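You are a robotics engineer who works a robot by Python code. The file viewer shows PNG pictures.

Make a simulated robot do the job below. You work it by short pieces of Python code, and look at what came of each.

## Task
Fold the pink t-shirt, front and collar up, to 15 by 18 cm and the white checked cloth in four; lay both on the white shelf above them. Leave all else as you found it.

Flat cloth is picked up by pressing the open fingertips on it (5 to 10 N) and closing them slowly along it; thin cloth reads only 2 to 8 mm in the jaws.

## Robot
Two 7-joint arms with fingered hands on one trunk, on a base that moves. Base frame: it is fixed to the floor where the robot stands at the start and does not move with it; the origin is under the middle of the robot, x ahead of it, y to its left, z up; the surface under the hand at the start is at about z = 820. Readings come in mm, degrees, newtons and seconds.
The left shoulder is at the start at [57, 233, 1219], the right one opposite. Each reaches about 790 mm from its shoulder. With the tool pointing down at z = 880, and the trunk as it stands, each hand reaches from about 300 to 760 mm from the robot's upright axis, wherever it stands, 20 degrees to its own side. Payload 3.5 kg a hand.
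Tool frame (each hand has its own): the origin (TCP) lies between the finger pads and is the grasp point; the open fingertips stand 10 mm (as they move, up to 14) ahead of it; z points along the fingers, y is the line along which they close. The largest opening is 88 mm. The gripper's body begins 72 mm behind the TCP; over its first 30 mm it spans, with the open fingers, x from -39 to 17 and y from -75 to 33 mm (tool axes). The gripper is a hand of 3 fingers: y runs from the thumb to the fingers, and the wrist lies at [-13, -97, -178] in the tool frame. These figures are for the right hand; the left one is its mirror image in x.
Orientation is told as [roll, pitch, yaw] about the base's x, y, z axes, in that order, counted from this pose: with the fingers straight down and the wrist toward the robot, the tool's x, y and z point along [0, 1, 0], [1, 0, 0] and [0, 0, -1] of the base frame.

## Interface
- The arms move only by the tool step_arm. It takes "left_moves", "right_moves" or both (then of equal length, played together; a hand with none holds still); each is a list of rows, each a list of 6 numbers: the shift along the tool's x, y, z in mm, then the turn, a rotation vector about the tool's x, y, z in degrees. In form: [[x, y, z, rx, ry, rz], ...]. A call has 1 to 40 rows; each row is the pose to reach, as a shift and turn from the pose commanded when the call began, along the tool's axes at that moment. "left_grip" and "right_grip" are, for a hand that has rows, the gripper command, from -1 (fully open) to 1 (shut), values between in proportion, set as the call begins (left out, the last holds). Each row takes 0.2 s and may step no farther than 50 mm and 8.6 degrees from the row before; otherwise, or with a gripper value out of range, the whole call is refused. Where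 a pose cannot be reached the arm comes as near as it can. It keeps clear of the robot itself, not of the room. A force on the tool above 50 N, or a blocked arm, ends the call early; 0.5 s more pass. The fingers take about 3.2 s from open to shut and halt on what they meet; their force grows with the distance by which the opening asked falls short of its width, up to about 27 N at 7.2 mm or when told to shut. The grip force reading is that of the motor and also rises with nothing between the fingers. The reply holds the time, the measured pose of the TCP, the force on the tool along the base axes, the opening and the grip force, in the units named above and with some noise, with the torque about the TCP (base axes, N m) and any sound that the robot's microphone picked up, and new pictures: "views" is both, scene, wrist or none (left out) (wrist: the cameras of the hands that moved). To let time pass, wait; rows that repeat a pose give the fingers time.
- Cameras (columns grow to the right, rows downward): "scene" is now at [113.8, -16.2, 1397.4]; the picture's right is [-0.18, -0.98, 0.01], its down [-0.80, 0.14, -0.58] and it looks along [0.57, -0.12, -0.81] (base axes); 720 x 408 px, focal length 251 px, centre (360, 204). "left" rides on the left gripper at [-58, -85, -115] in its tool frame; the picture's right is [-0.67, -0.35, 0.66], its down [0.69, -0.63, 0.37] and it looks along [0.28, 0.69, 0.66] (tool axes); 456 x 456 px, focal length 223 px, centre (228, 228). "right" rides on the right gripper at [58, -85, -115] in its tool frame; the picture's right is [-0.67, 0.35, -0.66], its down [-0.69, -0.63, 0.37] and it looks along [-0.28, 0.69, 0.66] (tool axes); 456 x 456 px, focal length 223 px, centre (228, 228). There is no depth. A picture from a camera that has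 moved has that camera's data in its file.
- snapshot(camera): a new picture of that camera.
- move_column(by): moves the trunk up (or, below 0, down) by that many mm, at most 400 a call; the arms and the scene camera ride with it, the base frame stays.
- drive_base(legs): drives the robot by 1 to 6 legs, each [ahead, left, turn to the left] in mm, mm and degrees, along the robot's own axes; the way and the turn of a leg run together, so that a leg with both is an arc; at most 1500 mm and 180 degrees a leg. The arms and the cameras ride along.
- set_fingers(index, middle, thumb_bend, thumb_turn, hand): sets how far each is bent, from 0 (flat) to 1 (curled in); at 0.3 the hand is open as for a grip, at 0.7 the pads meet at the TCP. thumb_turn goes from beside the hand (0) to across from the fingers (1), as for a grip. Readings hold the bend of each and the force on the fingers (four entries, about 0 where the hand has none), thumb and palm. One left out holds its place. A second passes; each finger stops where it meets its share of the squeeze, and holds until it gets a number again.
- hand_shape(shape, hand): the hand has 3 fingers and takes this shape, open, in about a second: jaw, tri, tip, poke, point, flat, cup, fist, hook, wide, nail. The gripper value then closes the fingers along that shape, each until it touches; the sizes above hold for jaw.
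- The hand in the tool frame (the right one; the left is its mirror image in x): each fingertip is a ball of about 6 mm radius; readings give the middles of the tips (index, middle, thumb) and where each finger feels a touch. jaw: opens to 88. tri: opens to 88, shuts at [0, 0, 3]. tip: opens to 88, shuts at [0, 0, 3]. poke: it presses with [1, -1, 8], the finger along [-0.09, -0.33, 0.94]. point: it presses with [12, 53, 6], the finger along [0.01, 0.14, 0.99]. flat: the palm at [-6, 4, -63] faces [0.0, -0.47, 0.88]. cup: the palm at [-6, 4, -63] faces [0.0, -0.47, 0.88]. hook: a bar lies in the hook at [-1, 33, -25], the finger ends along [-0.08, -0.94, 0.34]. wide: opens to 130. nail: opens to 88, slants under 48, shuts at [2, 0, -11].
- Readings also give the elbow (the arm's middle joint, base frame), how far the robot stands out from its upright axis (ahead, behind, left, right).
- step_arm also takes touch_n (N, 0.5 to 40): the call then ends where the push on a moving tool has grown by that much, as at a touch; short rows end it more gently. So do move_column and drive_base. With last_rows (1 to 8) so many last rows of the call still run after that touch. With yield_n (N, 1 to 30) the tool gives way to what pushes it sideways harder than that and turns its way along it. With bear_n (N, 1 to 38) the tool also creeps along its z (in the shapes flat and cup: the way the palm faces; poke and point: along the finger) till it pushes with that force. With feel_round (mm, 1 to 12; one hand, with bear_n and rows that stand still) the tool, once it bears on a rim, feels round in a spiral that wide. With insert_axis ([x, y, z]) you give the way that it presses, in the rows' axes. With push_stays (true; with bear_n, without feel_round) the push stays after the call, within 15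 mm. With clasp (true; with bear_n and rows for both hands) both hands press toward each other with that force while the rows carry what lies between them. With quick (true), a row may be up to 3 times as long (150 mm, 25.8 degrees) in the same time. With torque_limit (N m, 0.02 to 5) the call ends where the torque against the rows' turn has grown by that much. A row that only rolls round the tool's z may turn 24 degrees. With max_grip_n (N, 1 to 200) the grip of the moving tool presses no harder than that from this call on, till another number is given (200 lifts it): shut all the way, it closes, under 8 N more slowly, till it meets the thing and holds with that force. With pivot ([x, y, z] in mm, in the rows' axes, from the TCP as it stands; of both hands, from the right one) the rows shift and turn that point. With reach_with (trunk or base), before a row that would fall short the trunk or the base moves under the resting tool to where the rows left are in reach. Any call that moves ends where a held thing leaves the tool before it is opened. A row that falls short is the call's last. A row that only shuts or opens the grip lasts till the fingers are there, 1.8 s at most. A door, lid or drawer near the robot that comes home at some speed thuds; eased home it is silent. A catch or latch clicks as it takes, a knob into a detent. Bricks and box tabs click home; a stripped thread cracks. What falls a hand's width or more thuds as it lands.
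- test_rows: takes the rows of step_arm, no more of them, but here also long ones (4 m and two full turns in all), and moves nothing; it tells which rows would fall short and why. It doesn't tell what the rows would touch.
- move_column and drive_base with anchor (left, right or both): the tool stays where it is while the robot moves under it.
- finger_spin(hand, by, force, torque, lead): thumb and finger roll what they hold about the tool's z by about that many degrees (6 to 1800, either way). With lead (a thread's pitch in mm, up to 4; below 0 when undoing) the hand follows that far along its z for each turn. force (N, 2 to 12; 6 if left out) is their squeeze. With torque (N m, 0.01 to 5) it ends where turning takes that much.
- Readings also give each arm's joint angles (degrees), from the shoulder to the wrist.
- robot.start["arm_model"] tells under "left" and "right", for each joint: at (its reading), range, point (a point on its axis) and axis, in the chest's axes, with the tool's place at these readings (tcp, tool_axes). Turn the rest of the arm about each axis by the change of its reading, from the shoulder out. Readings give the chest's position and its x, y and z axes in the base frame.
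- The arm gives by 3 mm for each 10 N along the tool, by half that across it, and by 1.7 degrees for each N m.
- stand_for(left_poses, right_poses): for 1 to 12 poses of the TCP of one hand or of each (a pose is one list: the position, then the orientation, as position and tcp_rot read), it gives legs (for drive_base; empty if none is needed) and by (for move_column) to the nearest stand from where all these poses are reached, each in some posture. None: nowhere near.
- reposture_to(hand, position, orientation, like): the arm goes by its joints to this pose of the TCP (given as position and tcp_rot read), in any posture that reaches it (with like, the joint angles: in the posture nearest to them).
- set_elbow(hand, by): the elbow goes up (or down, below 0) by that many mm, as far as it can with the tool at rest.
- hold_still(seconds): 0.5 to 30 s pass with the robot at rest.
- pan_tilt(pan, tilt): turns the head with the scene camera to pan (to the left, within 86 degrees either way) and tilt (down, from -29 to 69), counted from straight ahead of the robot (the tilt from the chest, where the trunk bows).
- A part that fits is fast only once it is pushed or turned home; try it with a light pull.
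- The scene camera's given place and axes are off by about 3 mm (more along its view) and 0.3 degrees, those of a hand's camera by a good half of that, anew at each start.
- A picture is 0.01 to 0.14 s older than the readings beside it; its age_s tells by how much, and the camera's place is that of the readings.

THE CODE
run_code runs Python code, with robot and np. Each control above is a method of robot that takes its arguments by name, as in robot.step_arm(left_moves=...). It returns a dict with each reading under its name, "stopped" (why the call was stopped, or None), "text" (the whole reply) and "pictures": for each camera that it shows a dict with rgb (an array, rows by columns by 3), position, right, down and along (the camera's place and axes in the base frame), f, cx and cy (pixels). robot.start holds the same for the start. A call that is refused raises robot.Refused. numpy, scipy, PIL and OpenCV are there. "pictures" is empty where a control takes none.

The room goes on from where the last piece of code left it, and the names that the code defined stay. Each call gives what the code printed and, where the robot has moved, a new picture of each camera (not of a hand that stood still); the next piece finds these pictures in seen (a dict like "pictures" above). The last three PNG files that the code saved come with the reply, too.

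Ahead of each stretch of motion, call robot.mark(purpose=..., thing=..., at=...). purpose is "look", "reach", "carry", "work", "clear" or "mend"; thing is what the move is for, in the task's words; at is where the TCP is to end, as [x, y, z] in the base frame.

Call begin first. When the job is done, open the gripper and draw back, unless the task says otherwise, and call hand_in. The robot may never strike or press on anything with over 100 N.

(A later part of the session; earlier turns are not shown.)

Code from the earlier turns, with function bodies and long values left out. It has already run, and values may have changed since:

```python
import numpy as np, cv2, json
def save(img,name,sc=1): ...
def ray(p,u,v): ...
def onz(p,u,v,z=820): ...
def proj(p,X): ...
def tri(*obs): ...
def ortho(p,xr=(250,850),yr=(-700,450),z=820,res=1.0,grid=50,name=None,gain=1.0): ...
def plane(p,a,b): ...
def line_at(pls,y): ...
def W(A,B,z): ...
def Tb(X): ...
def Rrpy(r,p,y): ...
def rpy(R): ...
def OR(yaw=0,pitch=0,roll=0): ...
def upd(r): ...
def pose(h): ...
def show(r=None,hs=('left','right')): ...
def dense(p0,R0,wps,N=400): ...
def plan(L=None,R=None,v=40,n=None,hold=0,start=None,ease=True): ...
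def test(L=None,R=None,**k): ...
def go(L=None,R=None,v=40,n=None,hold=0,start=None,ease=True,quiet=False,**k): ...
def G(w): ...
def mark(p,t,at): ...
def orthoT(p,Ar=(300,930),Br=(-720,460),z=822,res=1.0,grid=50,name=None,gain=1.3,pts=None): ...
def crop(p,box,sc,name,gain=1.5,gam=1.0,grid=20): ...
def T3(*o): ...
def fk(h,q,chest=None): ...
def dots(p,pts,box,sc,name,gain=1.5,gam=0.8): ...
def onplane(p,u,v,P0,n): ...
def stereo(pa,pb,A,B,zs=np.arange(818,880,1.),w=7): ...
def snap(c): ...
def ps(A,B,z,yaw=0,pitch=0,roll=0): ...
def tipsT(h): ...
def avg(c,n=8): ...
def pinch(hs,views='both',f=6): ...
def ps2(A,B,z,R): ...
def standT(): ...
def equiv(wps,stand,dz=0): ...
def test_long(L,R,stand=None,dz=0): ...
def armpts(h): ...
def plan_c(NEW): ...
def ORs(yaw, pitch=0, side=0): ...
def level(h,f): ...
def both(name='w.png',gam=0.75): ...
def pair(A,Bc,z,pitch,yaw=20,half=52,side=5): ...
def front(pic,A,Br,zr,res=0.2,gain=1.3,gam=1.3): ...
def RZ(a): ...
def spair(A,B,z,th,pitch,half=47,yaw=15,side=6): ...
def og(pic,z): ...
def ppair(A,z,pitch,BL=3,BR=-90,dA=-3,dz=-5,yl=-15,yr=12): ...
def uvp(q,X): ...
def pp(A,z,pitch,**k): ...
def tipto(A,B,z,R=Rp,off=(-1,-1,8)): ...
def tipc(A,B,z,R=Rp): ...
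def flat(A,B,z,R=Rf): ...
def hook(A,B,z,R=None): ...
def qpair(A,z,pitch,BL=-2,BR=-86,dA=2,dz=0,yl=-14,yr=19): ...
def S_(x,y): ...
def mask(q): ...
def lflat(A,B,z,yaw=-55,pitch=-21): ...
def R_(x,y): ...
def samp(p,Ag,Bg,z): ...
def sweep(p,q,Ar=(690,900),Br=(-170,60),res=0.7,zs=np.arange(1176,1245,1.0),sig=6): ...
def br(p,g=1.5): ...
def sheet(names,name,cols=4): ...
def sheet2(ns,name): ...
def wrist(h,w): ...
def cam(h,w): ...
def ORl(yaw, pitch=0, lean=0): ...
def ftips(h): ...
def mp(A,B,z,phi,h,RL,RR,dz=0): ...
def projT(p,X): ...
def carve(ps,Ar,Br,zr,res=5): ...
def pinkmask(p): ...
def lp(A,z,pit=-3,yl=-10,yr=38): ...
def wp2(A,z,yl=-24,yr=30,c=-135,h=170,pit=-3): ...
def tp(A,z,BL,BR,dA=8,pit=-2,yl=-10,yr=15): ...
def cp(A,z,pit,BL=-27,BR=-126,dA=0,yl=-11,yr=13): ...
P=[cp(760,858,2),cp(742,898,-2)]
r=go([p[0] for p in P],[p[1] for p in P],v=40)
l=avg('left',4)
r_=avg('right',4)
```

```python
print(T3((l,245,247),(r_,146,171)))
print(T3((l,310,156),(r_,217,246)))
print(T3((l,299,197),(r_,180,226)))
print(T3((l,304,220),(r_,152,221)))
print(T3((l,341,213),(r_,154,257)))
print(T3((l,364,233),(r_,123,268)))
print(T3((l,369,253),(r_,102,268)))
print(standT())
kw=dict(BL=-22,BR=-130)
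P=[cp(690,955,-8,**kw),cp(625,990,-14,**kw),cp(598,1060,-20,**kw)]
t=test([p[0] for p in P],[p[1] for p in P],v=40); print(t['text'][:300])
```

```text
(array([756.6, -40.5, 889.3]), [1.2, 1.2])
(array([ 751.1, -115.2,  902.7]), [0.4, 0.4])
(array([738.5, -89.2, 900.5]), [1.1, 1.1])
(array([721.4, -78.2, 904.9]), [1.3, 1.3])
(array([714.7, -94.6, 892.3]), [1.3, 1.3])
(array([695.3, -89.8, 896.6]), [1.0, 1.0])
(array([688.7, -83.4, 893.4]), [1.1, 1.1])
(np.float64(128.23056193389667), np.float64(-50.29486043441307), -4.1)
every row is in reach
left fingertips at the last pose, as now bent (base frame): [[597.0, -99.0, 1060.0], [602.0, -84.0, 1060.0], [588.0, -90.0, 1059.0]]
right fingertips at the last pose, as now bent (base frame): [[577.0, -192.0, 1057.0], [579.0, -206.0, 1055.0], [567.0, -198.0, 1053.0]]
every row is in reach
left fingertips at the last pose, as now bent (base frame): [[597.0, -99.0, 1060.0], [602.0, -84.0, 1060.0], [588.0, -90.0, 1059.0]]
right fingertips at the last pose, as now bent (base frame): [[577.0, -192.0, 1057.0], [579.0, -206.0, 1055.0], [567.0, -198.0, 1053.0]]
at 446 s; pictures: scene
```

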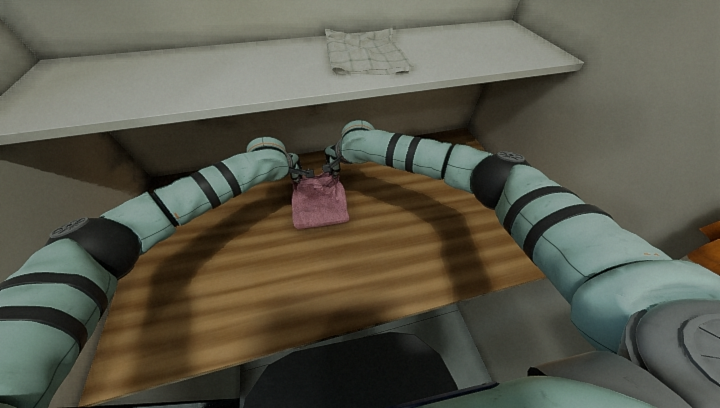

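```python
kw=dict(BL=-22,BR=-129)
P=[cp(695,950,-8,BL=-24,BR=-128),cp(630,985,-14,**kw),cp(598,1060,-20,**kw)]
r=go([p[0] for p in P],[p[1] for p in P],v=28)
l=avg('left',4); r_=avg('right',4); s=avg('scene',4)
both('w.png')
crop(s,(240,90,420,270),6,'sc.png',gain=1.1)
```

```text
t 449.4 stopped: None
left T [ 598.8  -21.7 1059.9] rpy [ -2.7 -19.7 -11.1] F [-0.5, 1.7, 1.1] w 3.5 gf 19.6 ff [0.0, 0.1, 0.0, 0.0, 0.0, 0.0] elb [ 450.4  309.8 1138. ] q [  62.   44.  -57.  129.   56. -110.  113.]
right T [ 598.1 -128.7 1059.5] rpy [  6.1 -20.2  12.7] F [-0.6, 0.7, -1.0] w 0.0 gf 20.4 ff [0.0, 0.0, 0.0, 0.1, 0.1, 0.1] elb [ 386.5 -469.7 1154. ] q [ 63.  49. -58. 127.  51. -87. 100.]
at 450 s; pictures: scene, right, left, w.png, sc.png
```

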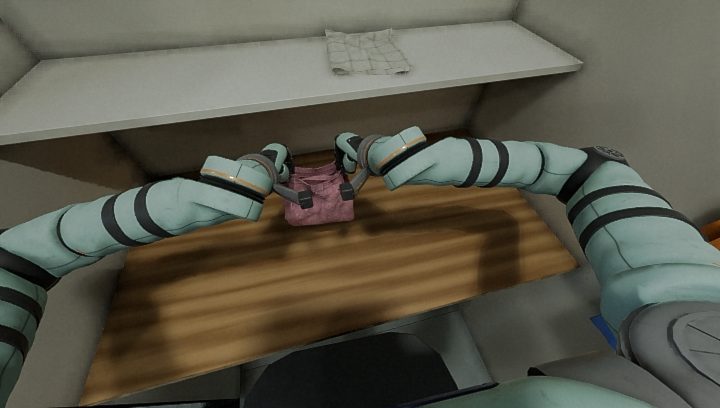

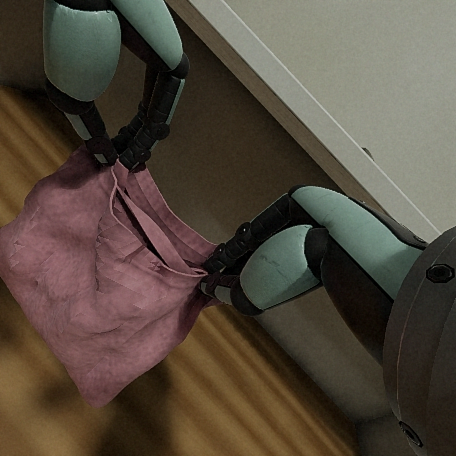

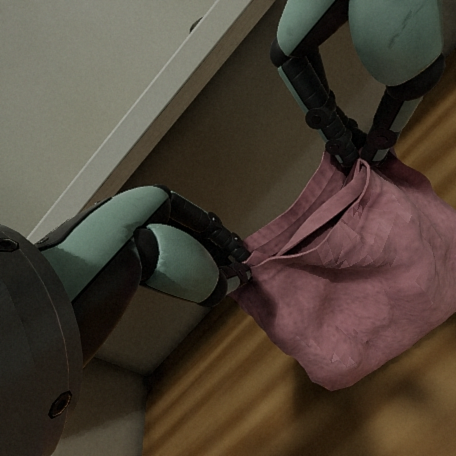

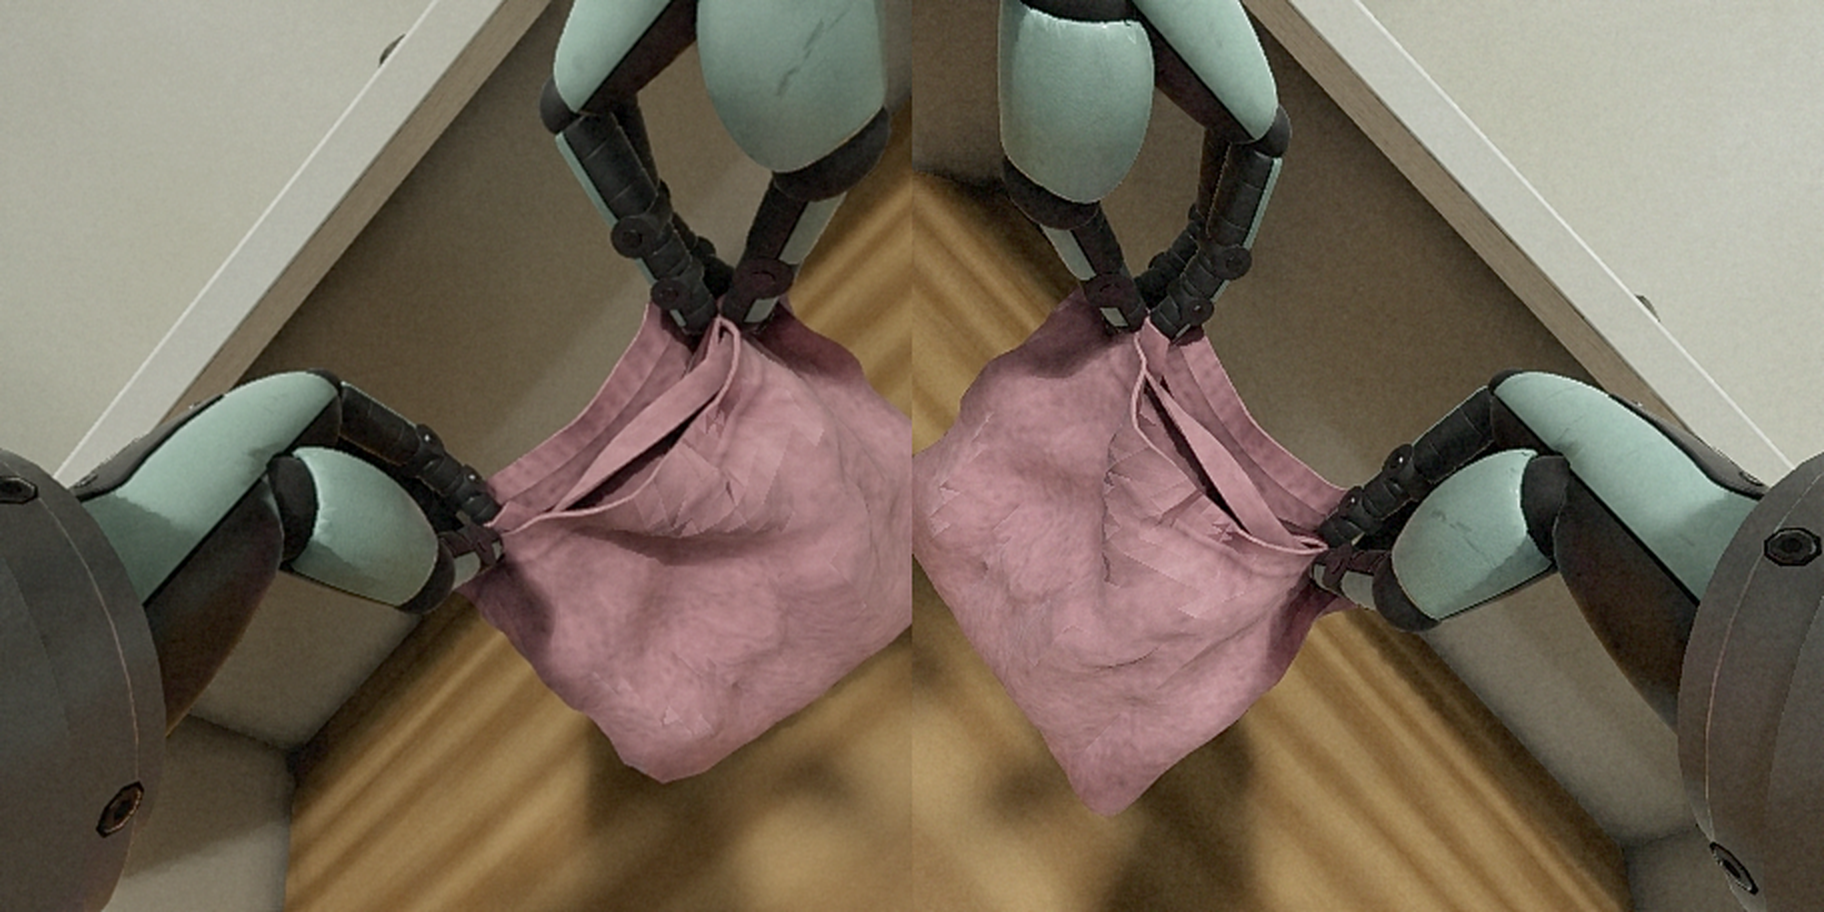

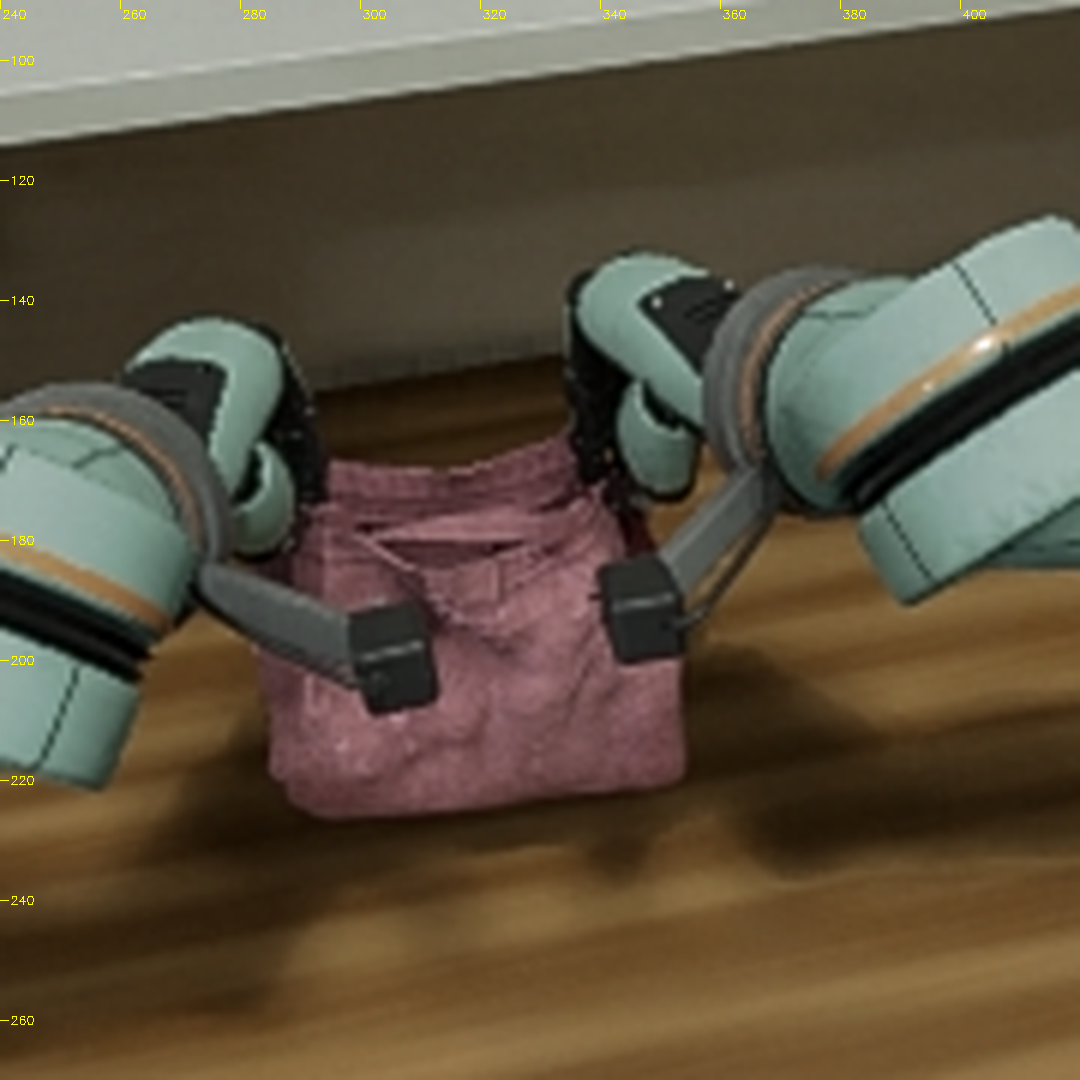

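```python
print('BL corner',T3((l,332,391),(s,289,224)))
print('BR corner',T3((r_,96,407),(s,354,220)))
print('BL corner',T3((l,326,388),(r_,0,270)))
kw=dict(BL=19,BR=-88)
for pit in (-40,-45,-50):
  P=[cp(598,1205,-20,BL=-22,BR=-129),cp(600,1300,-32,BL=0,BR=-107),cp(650,1385,pit,**kw),cp(800,1380,pit,**kw),cp(890,1360,pit,**kw),cp(890,1330,pit,**kw),cp(835,1312,pit+5,**kw),cp(775,1262,-32,**kw),cp(742,1196,-22,**kw)]
  try:
    t=test_long([p[0] for p in P],[p[1] for p in P],standT(),145); print(pit,t if isinstance(t,str) else (t['text'][:400] if isinstance(t,dict) else t))
  except Exception as e: print(e)
```

```text
BL corner (array([569.1,   3.6, 938. ]), [0.8, 0.8])
BR corner (array([ 564.2, -147.6,  904.4]), [1.8, 1.8])
BL corner (array([626. ,  37.7, 824.3]), [5.2, 5.2])
-40 every row is in reach
-45 every row is in reach
-50 every row is in reach
at 450 s; pictures: scene
```

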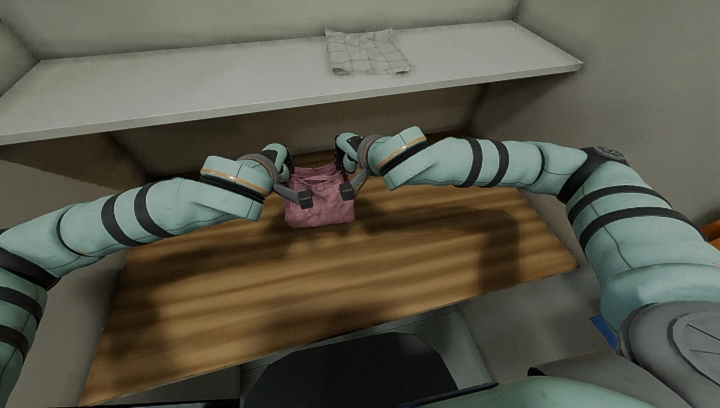

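```python
r=robot.move_column(by=145); upd(r); show()
kw=dict(BL=19,BR=-88)
P=[cp(602,1300,-32,BL=-6,BR=-113),cp(625,1378,-42,BL=8,BR=-99),cp(720,1388,-45,**kw),cp(840,1376,-46,**kw),cp(884,1362,-46,**kw)]
L=[p[0] for p in P];R=[p[1] for p in P]
t=test(L,R,v=28)
if 'every row' in t['text']:
    r=go(L,R,v=28)
    l=avg('left',4); r_=avg('right',4); s=avg('scene',4)
    both('w.png')
    crop(s,(220,20,460,200),5,'sc.png',gain=1.1)
```

```text
left T [ 599.1  -22.  1204.3] rpy [ -2.9 -19.9 -11.1] F [0.4, 1.4, 0.3] w 3.5 gf 19.8 ff [0.0, 0.1, 0.1, 0.0, 0.1, 0.0] elb [ 385.8  259.1 1181. ] q [  40.   25.  -36.  124.   46. -114.   88.]
right T [ 597.9 -128.6 1204.4] rpy [  6.1 -20.2  12.7] F [-0.8, 0.2, -1.3] w 0.0 gf 20.4 ff [0.0, 0.0, 0.0, 0.0, 0.0, 0.1] elb [ 350.6 -437.6 1230. ] q [ 47.  37. -44. 121.  50. -92.  84.]
every row is in reach
left fingertips at the last pose, as now bent (base frame): [[884.0, -91.0, 1366.0], [889.0, -77.0, 1365.0], [877.0, -84.0, 1361.0]]
right fingertips at the last pose, as now bent (base frame): [[868.0, -183.0, 1360.0], [870.0, -197.0, 1357.0], [861.0, -188.0, 1351.0]]
t 457.3 stopped: None
left T [ 884.2   18.8 1362.5] rpy [ -3.2 -45.9 -10.9] F [0.4, 0.9, 3.6] w 3.5 gf 20.1 ff [0.0, 0.0, 0.0, 0.0, 0.0, 0.1] elb [ 467.   227.2 1323. ] q [ 70.  28. -33.  63.  27. -45.  53.]
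right T [ 884.8  -87.5 1361.7] rpy [  6.3 -45.8  12.9] F [-1.1, 0.8, -0.7] w 0.0 gf 20.0 ff [0.1, 0.1, 0.0, 0.1, 0.1, 0.1] elb [ 441.6 -284.1 1376. ] q [ 85.  16. -49.  39.  38. -25.  47.]
at 457 s; pictures: scene, right, left, w.png, sc.png
```

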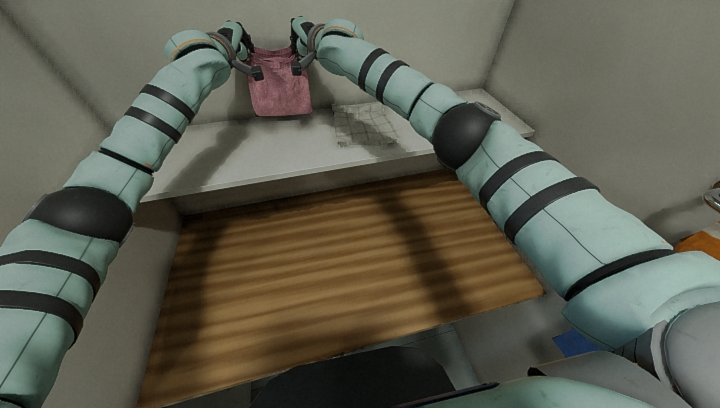

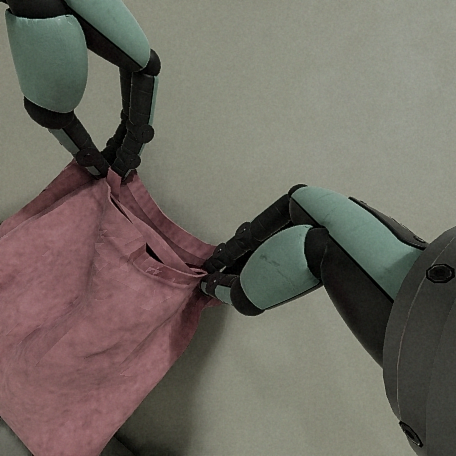

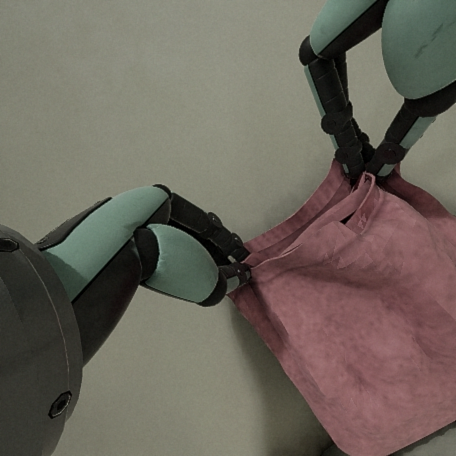

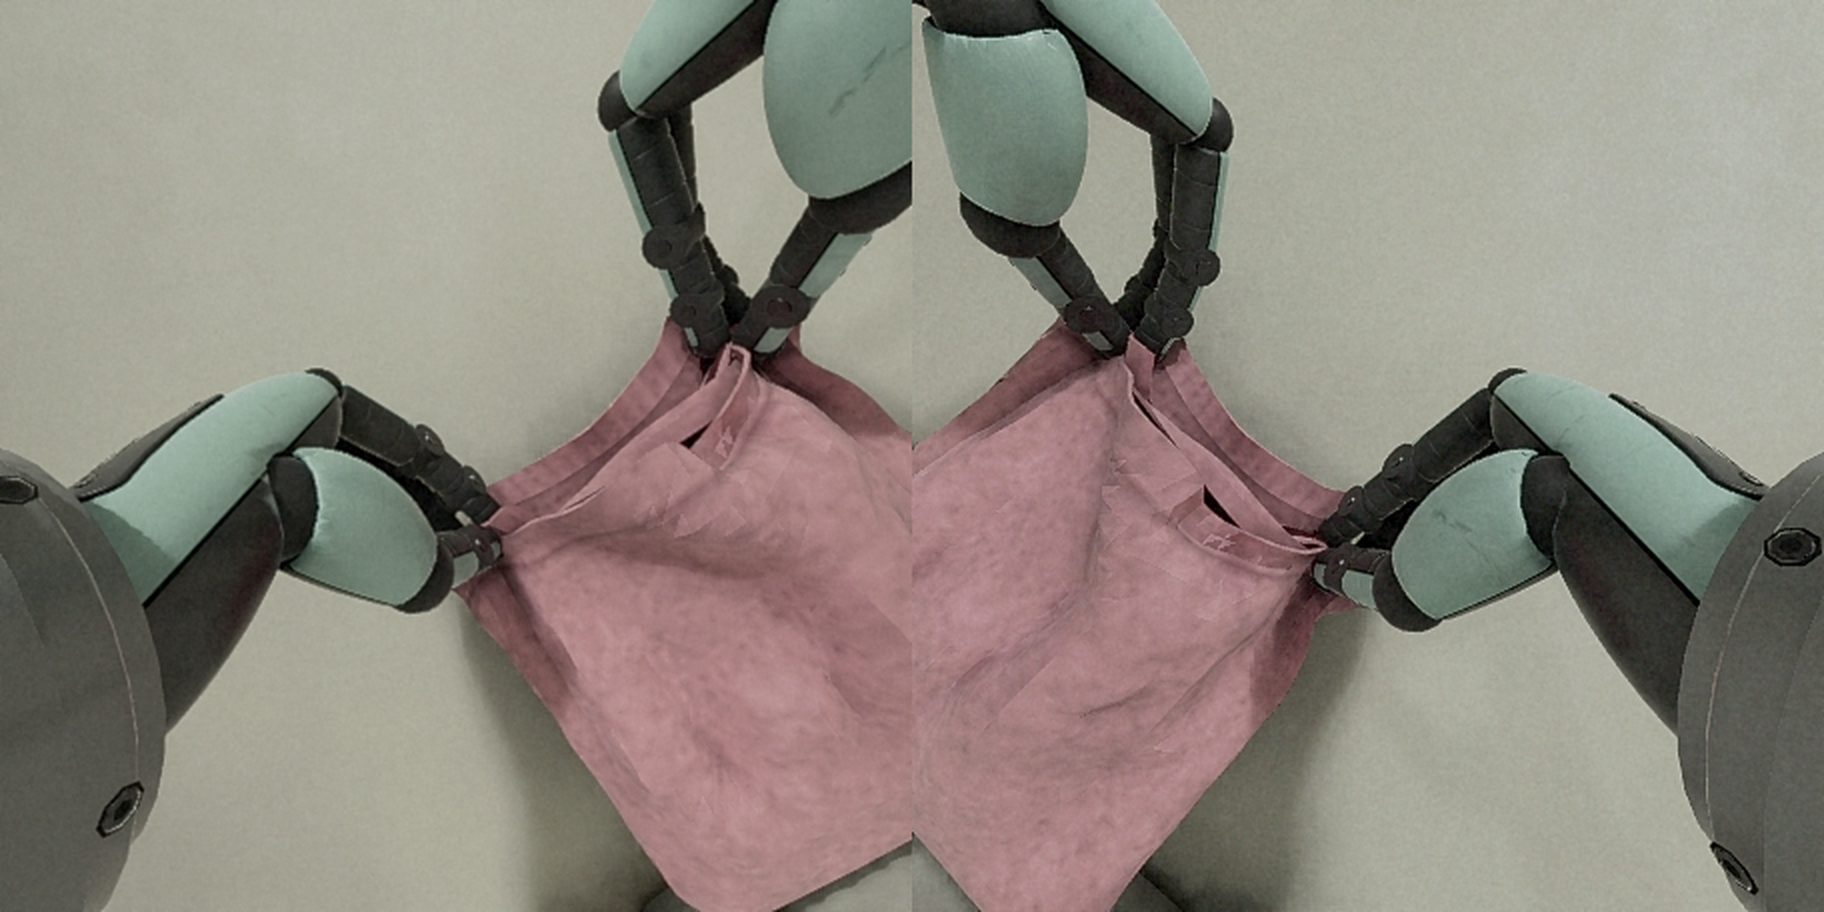

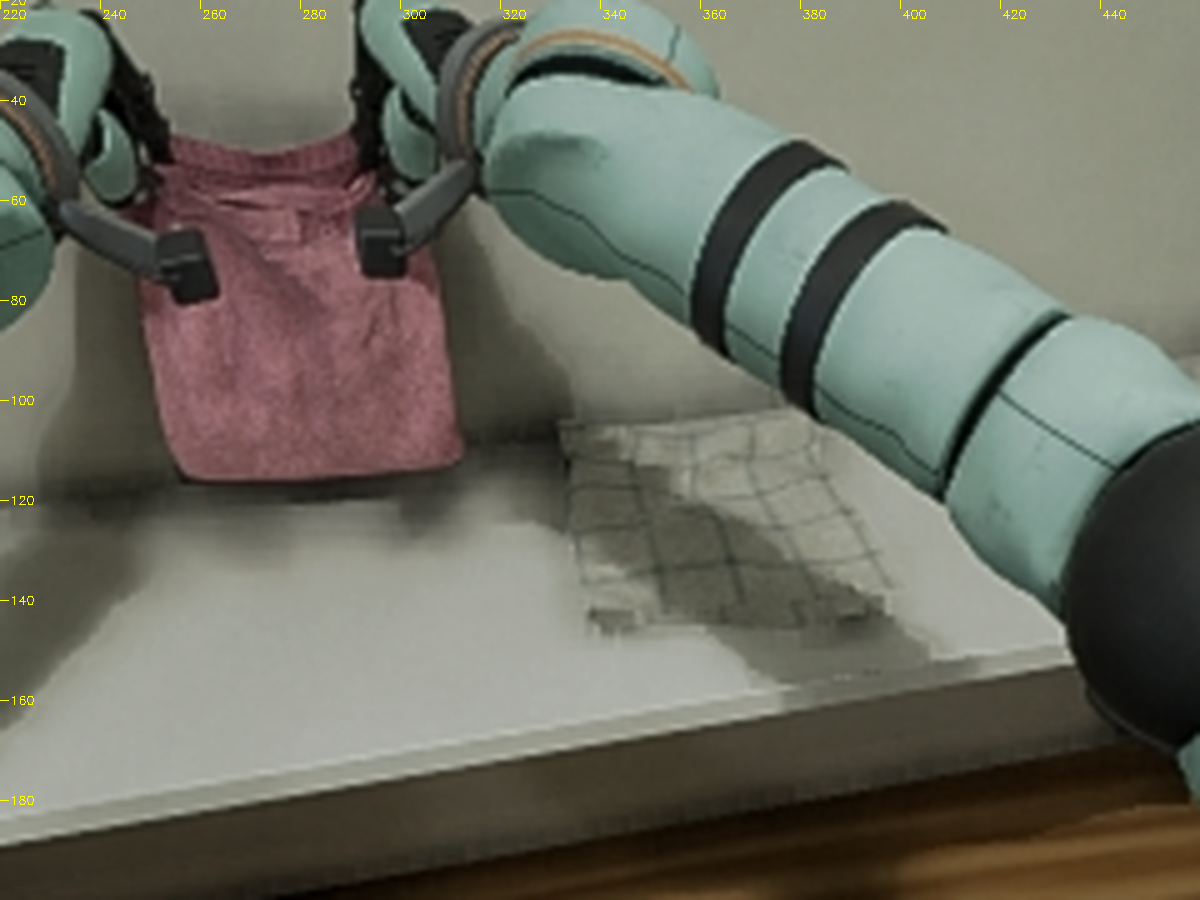

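```python
print('BL',T3((l,335,450),(s,257,115)))
def onA(p,u,v,A):
    d=np.array(p['along'])+np.array(p['right'])*(u-p['cx'])/p['f']+np.array(p['down'])*(v-p['cy'])/p['f']
    o=Tb(np.array(p['position'])); dd=Tb(np.array(p['position'])+d)-o
    return np.round(o+dd*(A-o[0])/dd[0],1)
for A in (870,885,900):
    print(A,[onA(s,u,v,A) for u,v in ((256,115),(285,116),(312,112),(249,90),(309,88))])
    print('   l',[onA(l,u,v,A) for u,v in ((335,450),(390,455),(455,420))])
```

```text
BL (array([ 901.8,   54. , 1208.3]), [6.3, 6.3])
870 [array([ 870. ,   45.6, 1222.7]), array([ 870. ,  -28.2, 1209.1]), array([ 870. , -103.6, 1210.5]), array([ 870. ,   42.1, 1289.9]), array([ 870. , -105.5, 1278. ])]
   l [array([ 870. ,   47.5, 1243.6]), array([ 870. ,   24.5, 1221. ]), array([ 870. ,  -18.2, 1213.5])]
885 [array([ 885. ,   48.1, 1214.8]), array([ 885. ,  -27.3, 1200.8]), array([ 885. , -104.4, 1202.2]), array([ 885. ,   44.5, 1283.5]), array([ 885. , -106.3, 1271.3])]
   l [array([ 885. ,   53.2, 1228.4]), array([ 885. ,   27.8, 1203.3]), array([ 885. ,  -19.6, 1195. ])]
900 [array([ 900. ,   50.7, 1206.8]), array([ 900. ,  -26.4, 1192.6]), array([ 900. , -105.2, 1194. ]), array([ 900.,   47., 1277.]), array([ 900. , -107.1, 1264.5])]
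   l [array([ 900. ,   59. , 1213.1]), array([ 900. ,   31. , 1185.6]), array([ 900. ,  -21. , 1176.4])]
at 457 s; pictures: none, as the robot has not moved
```

```python
kw=dict(BL=19,BR=-88)
P=[cp(892,1345,-46,**kw),cp(888,1331,-45,**kw),cp(858,1324,-43,**kw),cp(810,1297,-39,**kw),cp(770,1252,-35,**kw),cp(748,1218,-32,**kw),cp(739,1203,-30,**kw)]
L=[p[0] for p in P];R=[p[1] for p in P]
t=test(L,R,v=14)
if 'every row' in t['text']:
    r=go(L,R,v=14)
    l=avg('left',4); r_=avg('right',4); s=avg('scene',4)
    both('w.png')
    crop(s,(220,70,400,205),7,'sc.png',gain=1.1)
    print(tipsT('left'),tipsT('right'))
```

```text
every row is in reach
left fingertips at the last pose, as now bent (base frame): [[740.0, -74.0, 1204.0], [745.0, -60.0, 1203.0], [733.0, -65.0, 1201.0]]
right fingertips at the last pose, as now bent (base frame): [[723.0, -168.0, 1201.0], [724.0, -181.0, 1198.0], [713.0, -173.0, 1194.0]]
t 461.9 stopped: None
left T [ 738.9   19.3 1203.2] rpy [ -2.9 -30.  -11.1] F [0.4, 1.0, 2.8] w 3.5 gf 20.2 ff [0.0, 0.0, 0.0, 0.0, 0.1, 0.1] elb [ 402.1  283.1 1210. ] q [ 44.  32. -33. 100.  31. -73.  68.]
right T [ 737.6  -88.9 1202.9] rpy [  5.7 -30.2  12.9] F [0.2, 0.4, 0.5] w 0.0 gf 20.5 ff [0.1, 0.0, 0.0, 0.1, 0.0, 0.1] elb [ 393.4 -372.3 1246. ] q [ 57.  25. -47.  88.  32. -62.  69.]
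[[ 744.2   12.3 1204.3]
 [ 748.3   26.8 1203.6]
 [ 737.    20.2 1201.4]] [[ 735.7  -83.7 1201.9]
 [ 738.9  -97.2 1198.3]
 [ 727.1  -90.3 1194.9]]
at 462 s; pictures: scene, right, left, w.png, sc.png
```

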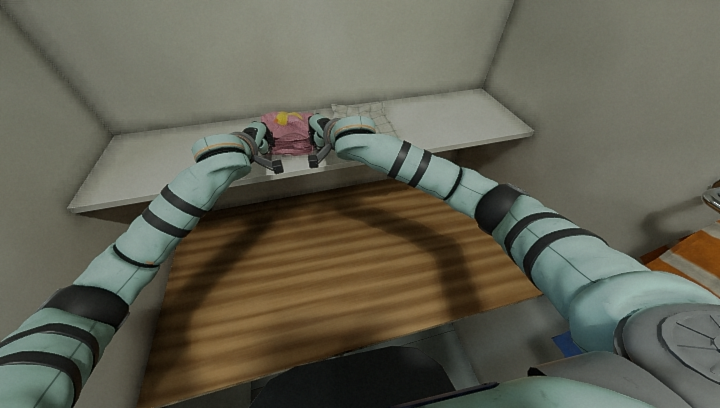

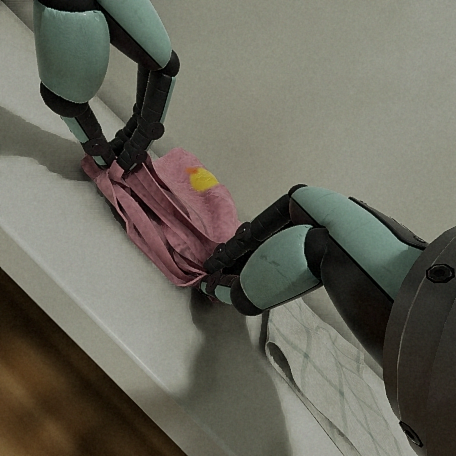

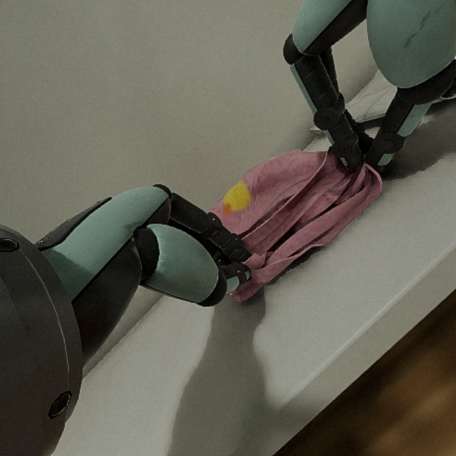

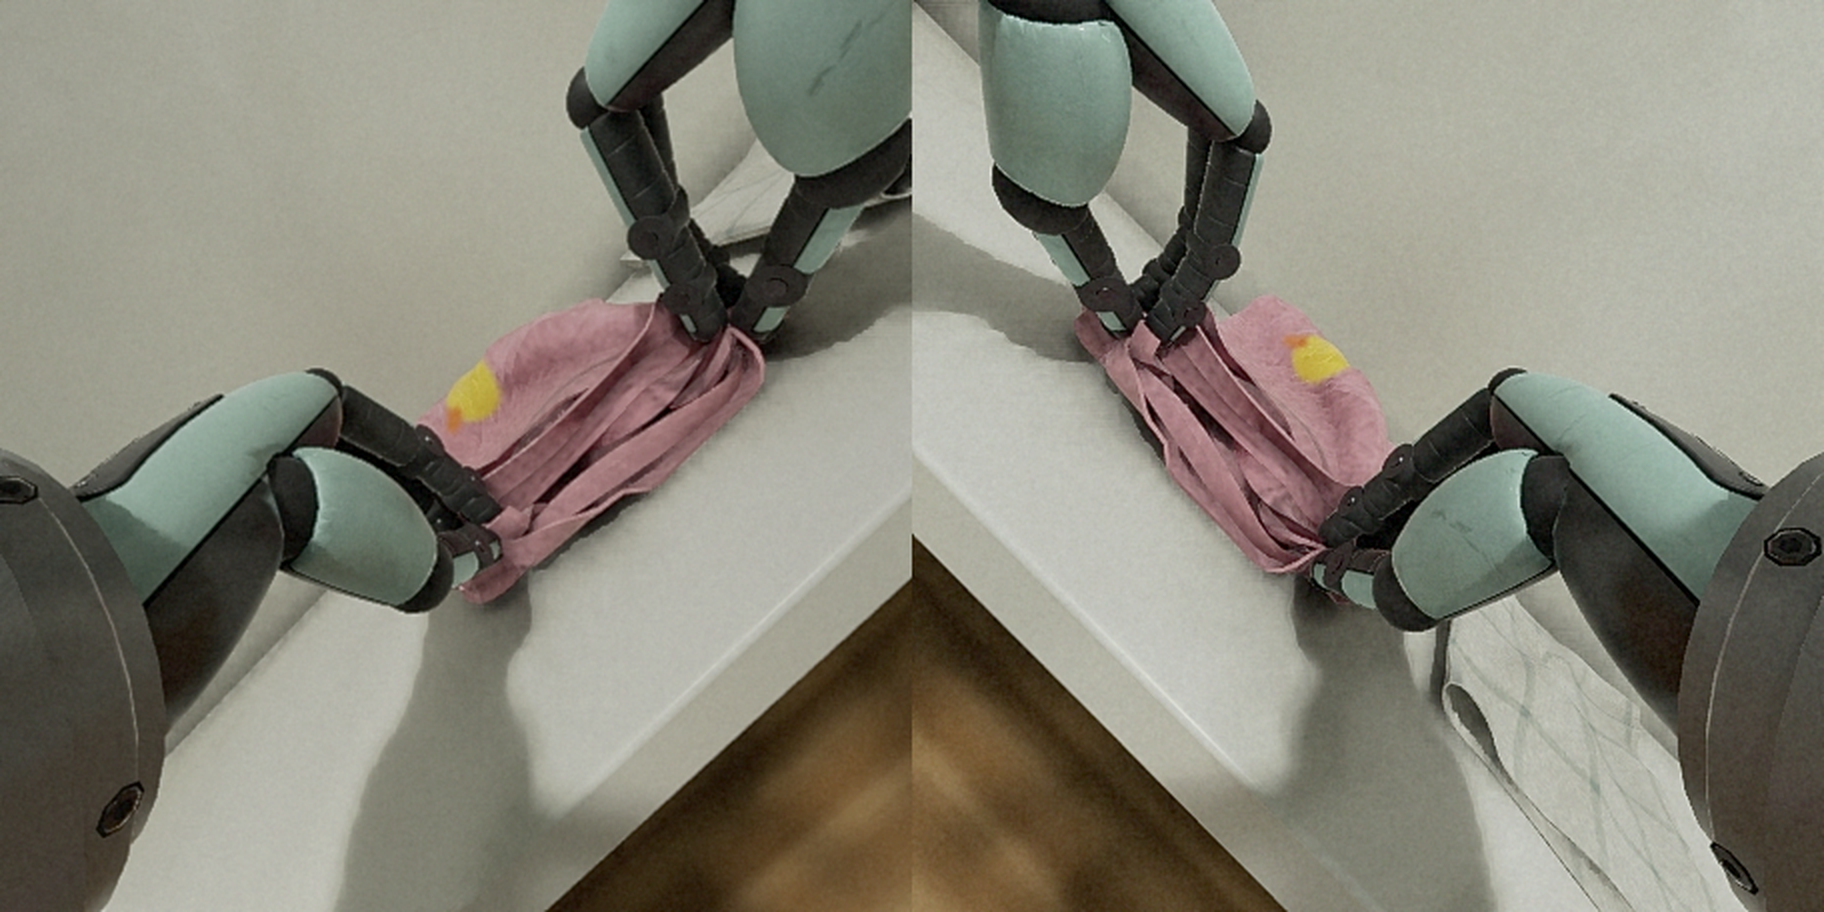

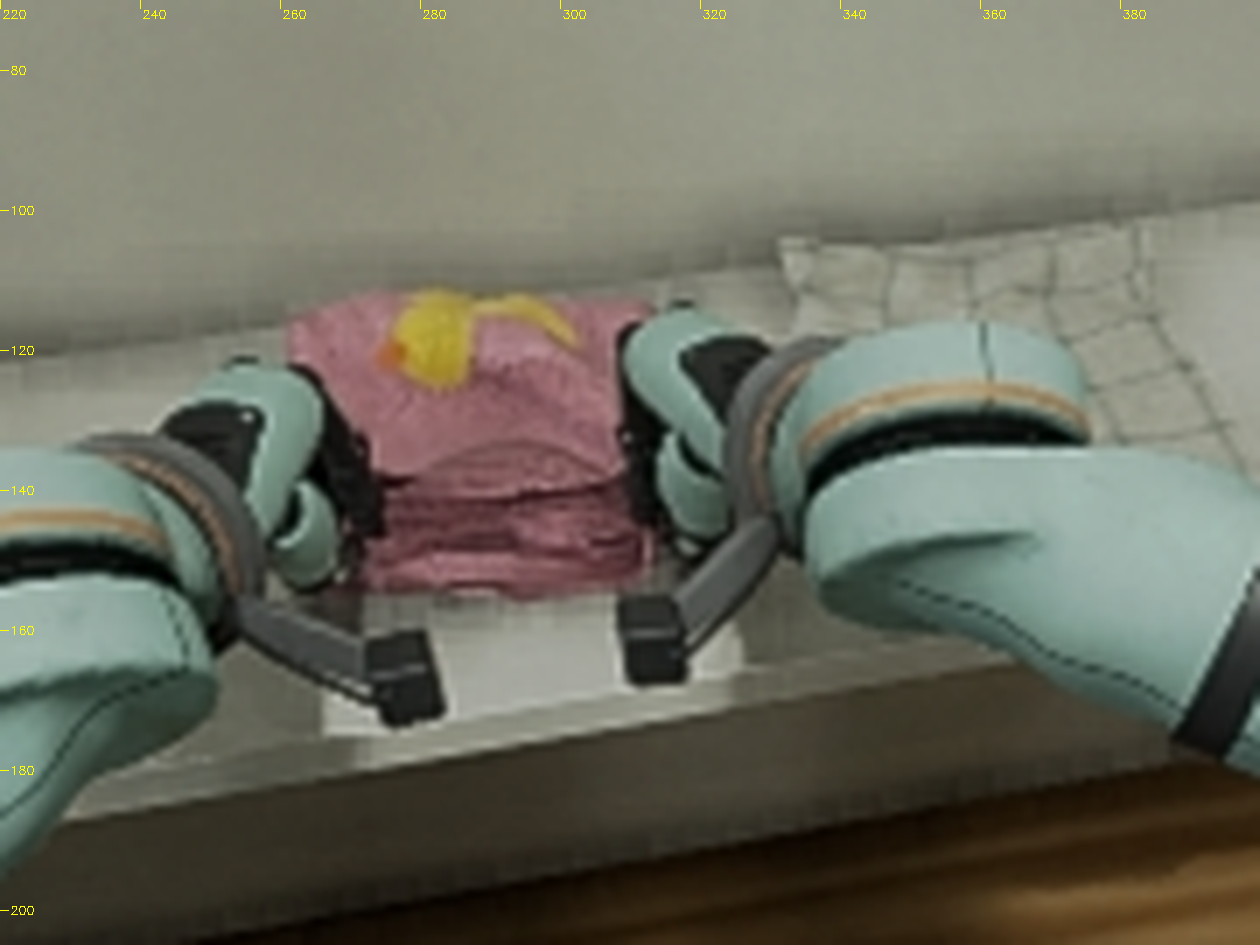

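```python
crop(l,(200,130,400,320),6,'a.png',gain=1.8,gam=0.9)
crop(r_,(60,130,260,320),6,'b.png',gain=1.4,gam=0.9)
print('beak',T3((l,227,209),(r_,193,171),(s,276,121)))
print('duck chin',T3((l,240,211),(r_,200,191),(s,283,126)))
for z in (1190,1200,1210):
  print(z,[Tb(onz(s,u,v,z)).round(0) for u,v in ((261,116),(275,111),(313,113))])
a=orthoT(s,(660,940),(-180,100),z=1198,res=0.3,grid=20,gain=1.1,name='c.png')
```

```text
beak (array([ 828. ,   -5.4, 1222.1]), [0.4, 1.0, 0.6])
duck chin (array([ 828.8,  -19.1, 1209.3]), [6.1, 6.9, 4.4])
1190 [array([ 922.,   42., 1190.]), array([ 941.,    1., 1190.]), array([ 901., -108., 1190.])]
1200 [array([ 904.,   39., 1200.]), array([ 922.,   -1., 1200.]), array([ 883., -107., 1200.])]
1210 [array([ 885.,   36., 1210.]), array([ 903.,   -2., 1210.]), array([ 865., -106., 1210.])]
at 462 s; pictures: a.png, b.png, c.png
```

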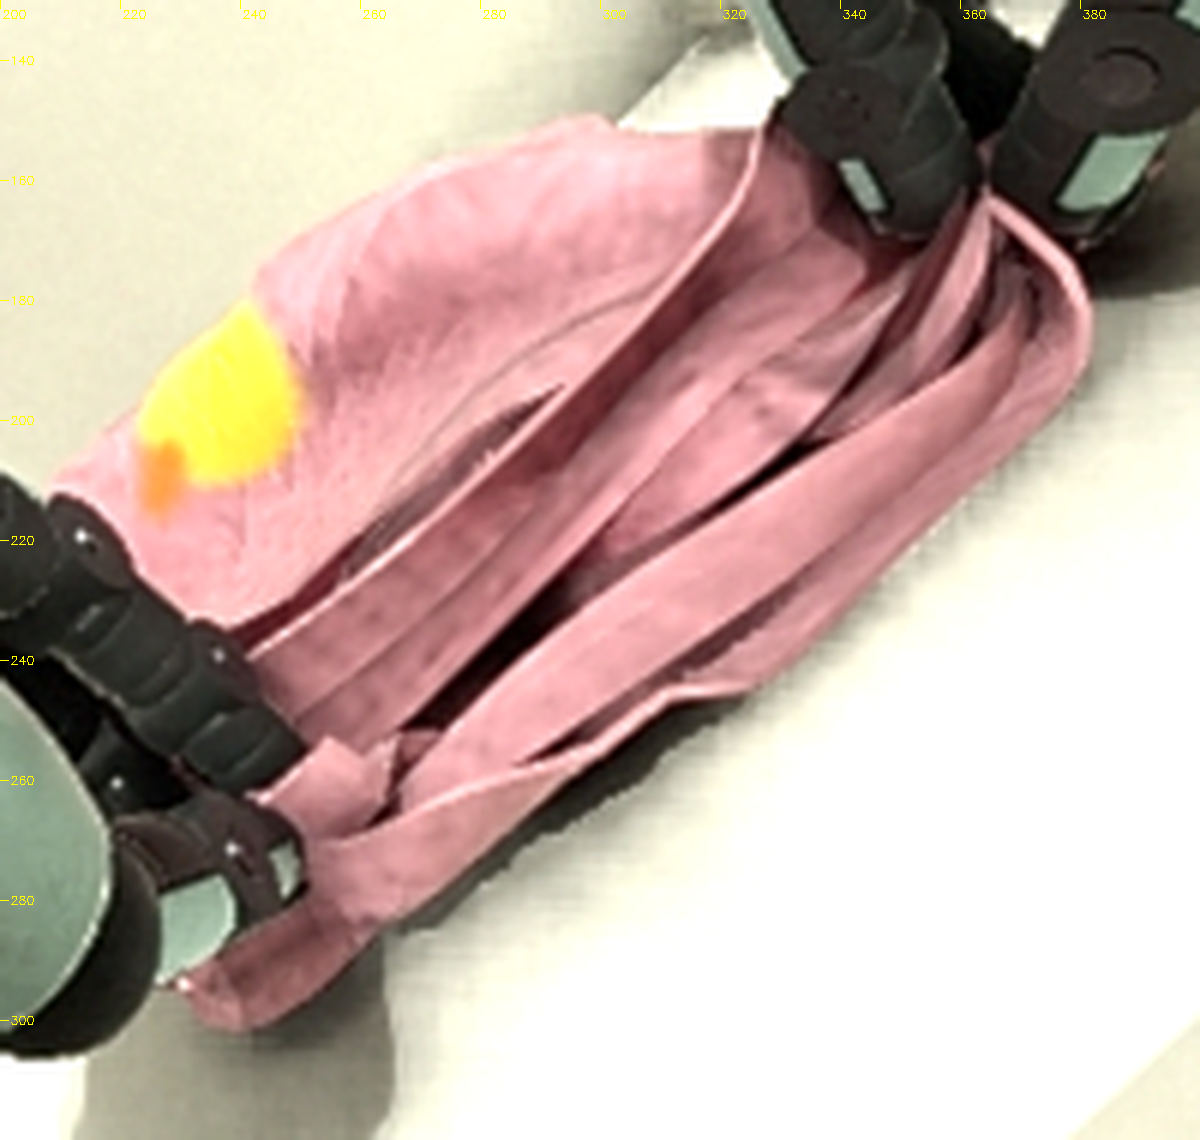

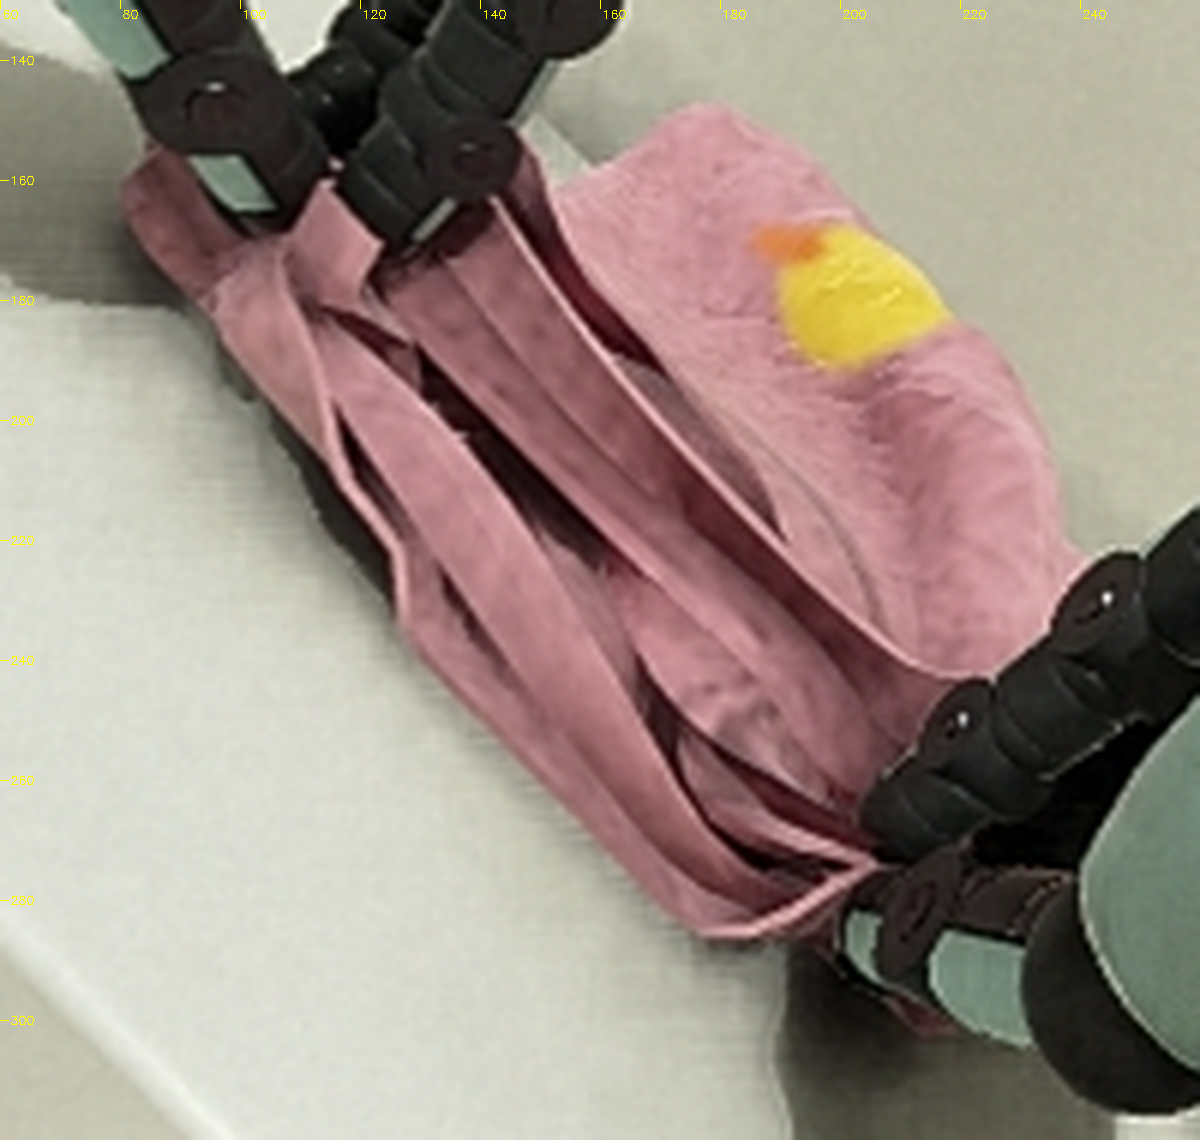

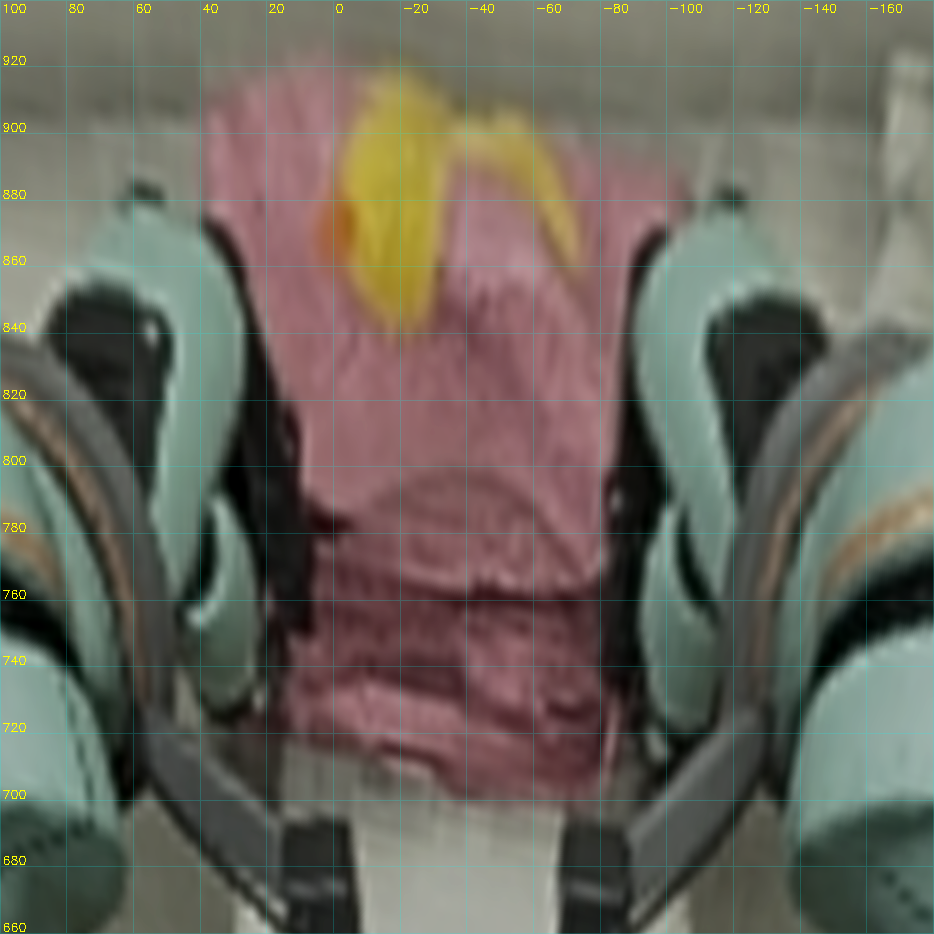

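```python
kw=dict(BL=20,BR=-89)
P=[cp(729,1200,-28,dA=1,**kw)]
r=go([p[0] for p in P],[p[1] for p in P],n=3,hold=1)
l=avg('left',2); r_=avg('right',2); s=avg('scene',4)
both('w0.png')
mark('clear','pink t-shirt',W(690,-35,1240))
P=[cp(719,1202,-26,dA=1,**kw),cp(709,1210,-26,dA=1,**kw)]
r=go([p[0] for p in P],[p[1] for p in P],n=8,left_grip=G(22),right_grip=G(22))
l=avg('left',4); r_=avg('right',4); s=avg('scene',4)
both('w.png')
crop(s,(220,70,400,205),7,'sc.png',gain=1.1)
print(tipsT('left'),tipsT('right'))
```

```text
t 464.8 stopped: None
left T [ 728.7   20.2 1199.6] rpy [ -2.9 -28.3 -11.2] F [0.9, -0.1, 2.8] w 3.5 gf 20.2 ff [0.0, 0.1, 0.1, 0.0, 0.0, 0.1] elb [ 398.9  284.7 1207. ] q [ 44.  32. -33. 102.  33. -76.  68.]
right T [ 729.4  -88.4 1200.7] rpy [  6.  -27.8  13.3] F [-0.2, -0.3, 0.6] w 0.0 gf 19.6 ff [0.0, 0.1, 0.0, 0.1, 0.0, 0.1] elb [ 393.6 -374.2 1248. ] q [ 57.  26. -47.  89.  36. -64.  69.]
t 467.5 stopped: None
left T [ 709.1   19.6 1209.9] rpy [ -2.8 -26.1 -11.2] F [-0.2, 0.7, 2.5] w 20.9 gf 0.1 ff [0.1, 0.0, 0.0, 0.0, 0.0, 0.1] elb [ 398.8  285.7 1207. ] q [ 44.  32. -32. 106.  38. -84.  70.]
right T [ 712.1  -89.  1208.5] rpy [  6.1 -26.1  12.7] F [-0.4, -0.6, -1.6] w 21.4 gf 0.0 ff [0.0, 0.0, 0.0, 0.1, 0.0, 0.0] elb [ 392.1 -378.4 1247. ] q [ 57.  26. -46.  94.  39. -71.  71.]
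[[ 724.6   11.2 1215.2]
 [ 726.9   25.5 1214.7]
 [ 694.3   22.5 1199.2]] [[ 727.   -80.7 1213.6]
 [ 731.1  -93.3 1212.2]
 [ 697.9  -91.4 1197.7]]
at 468 s; pictures: scene, right, left, w0.png, w.png, sc.png
```

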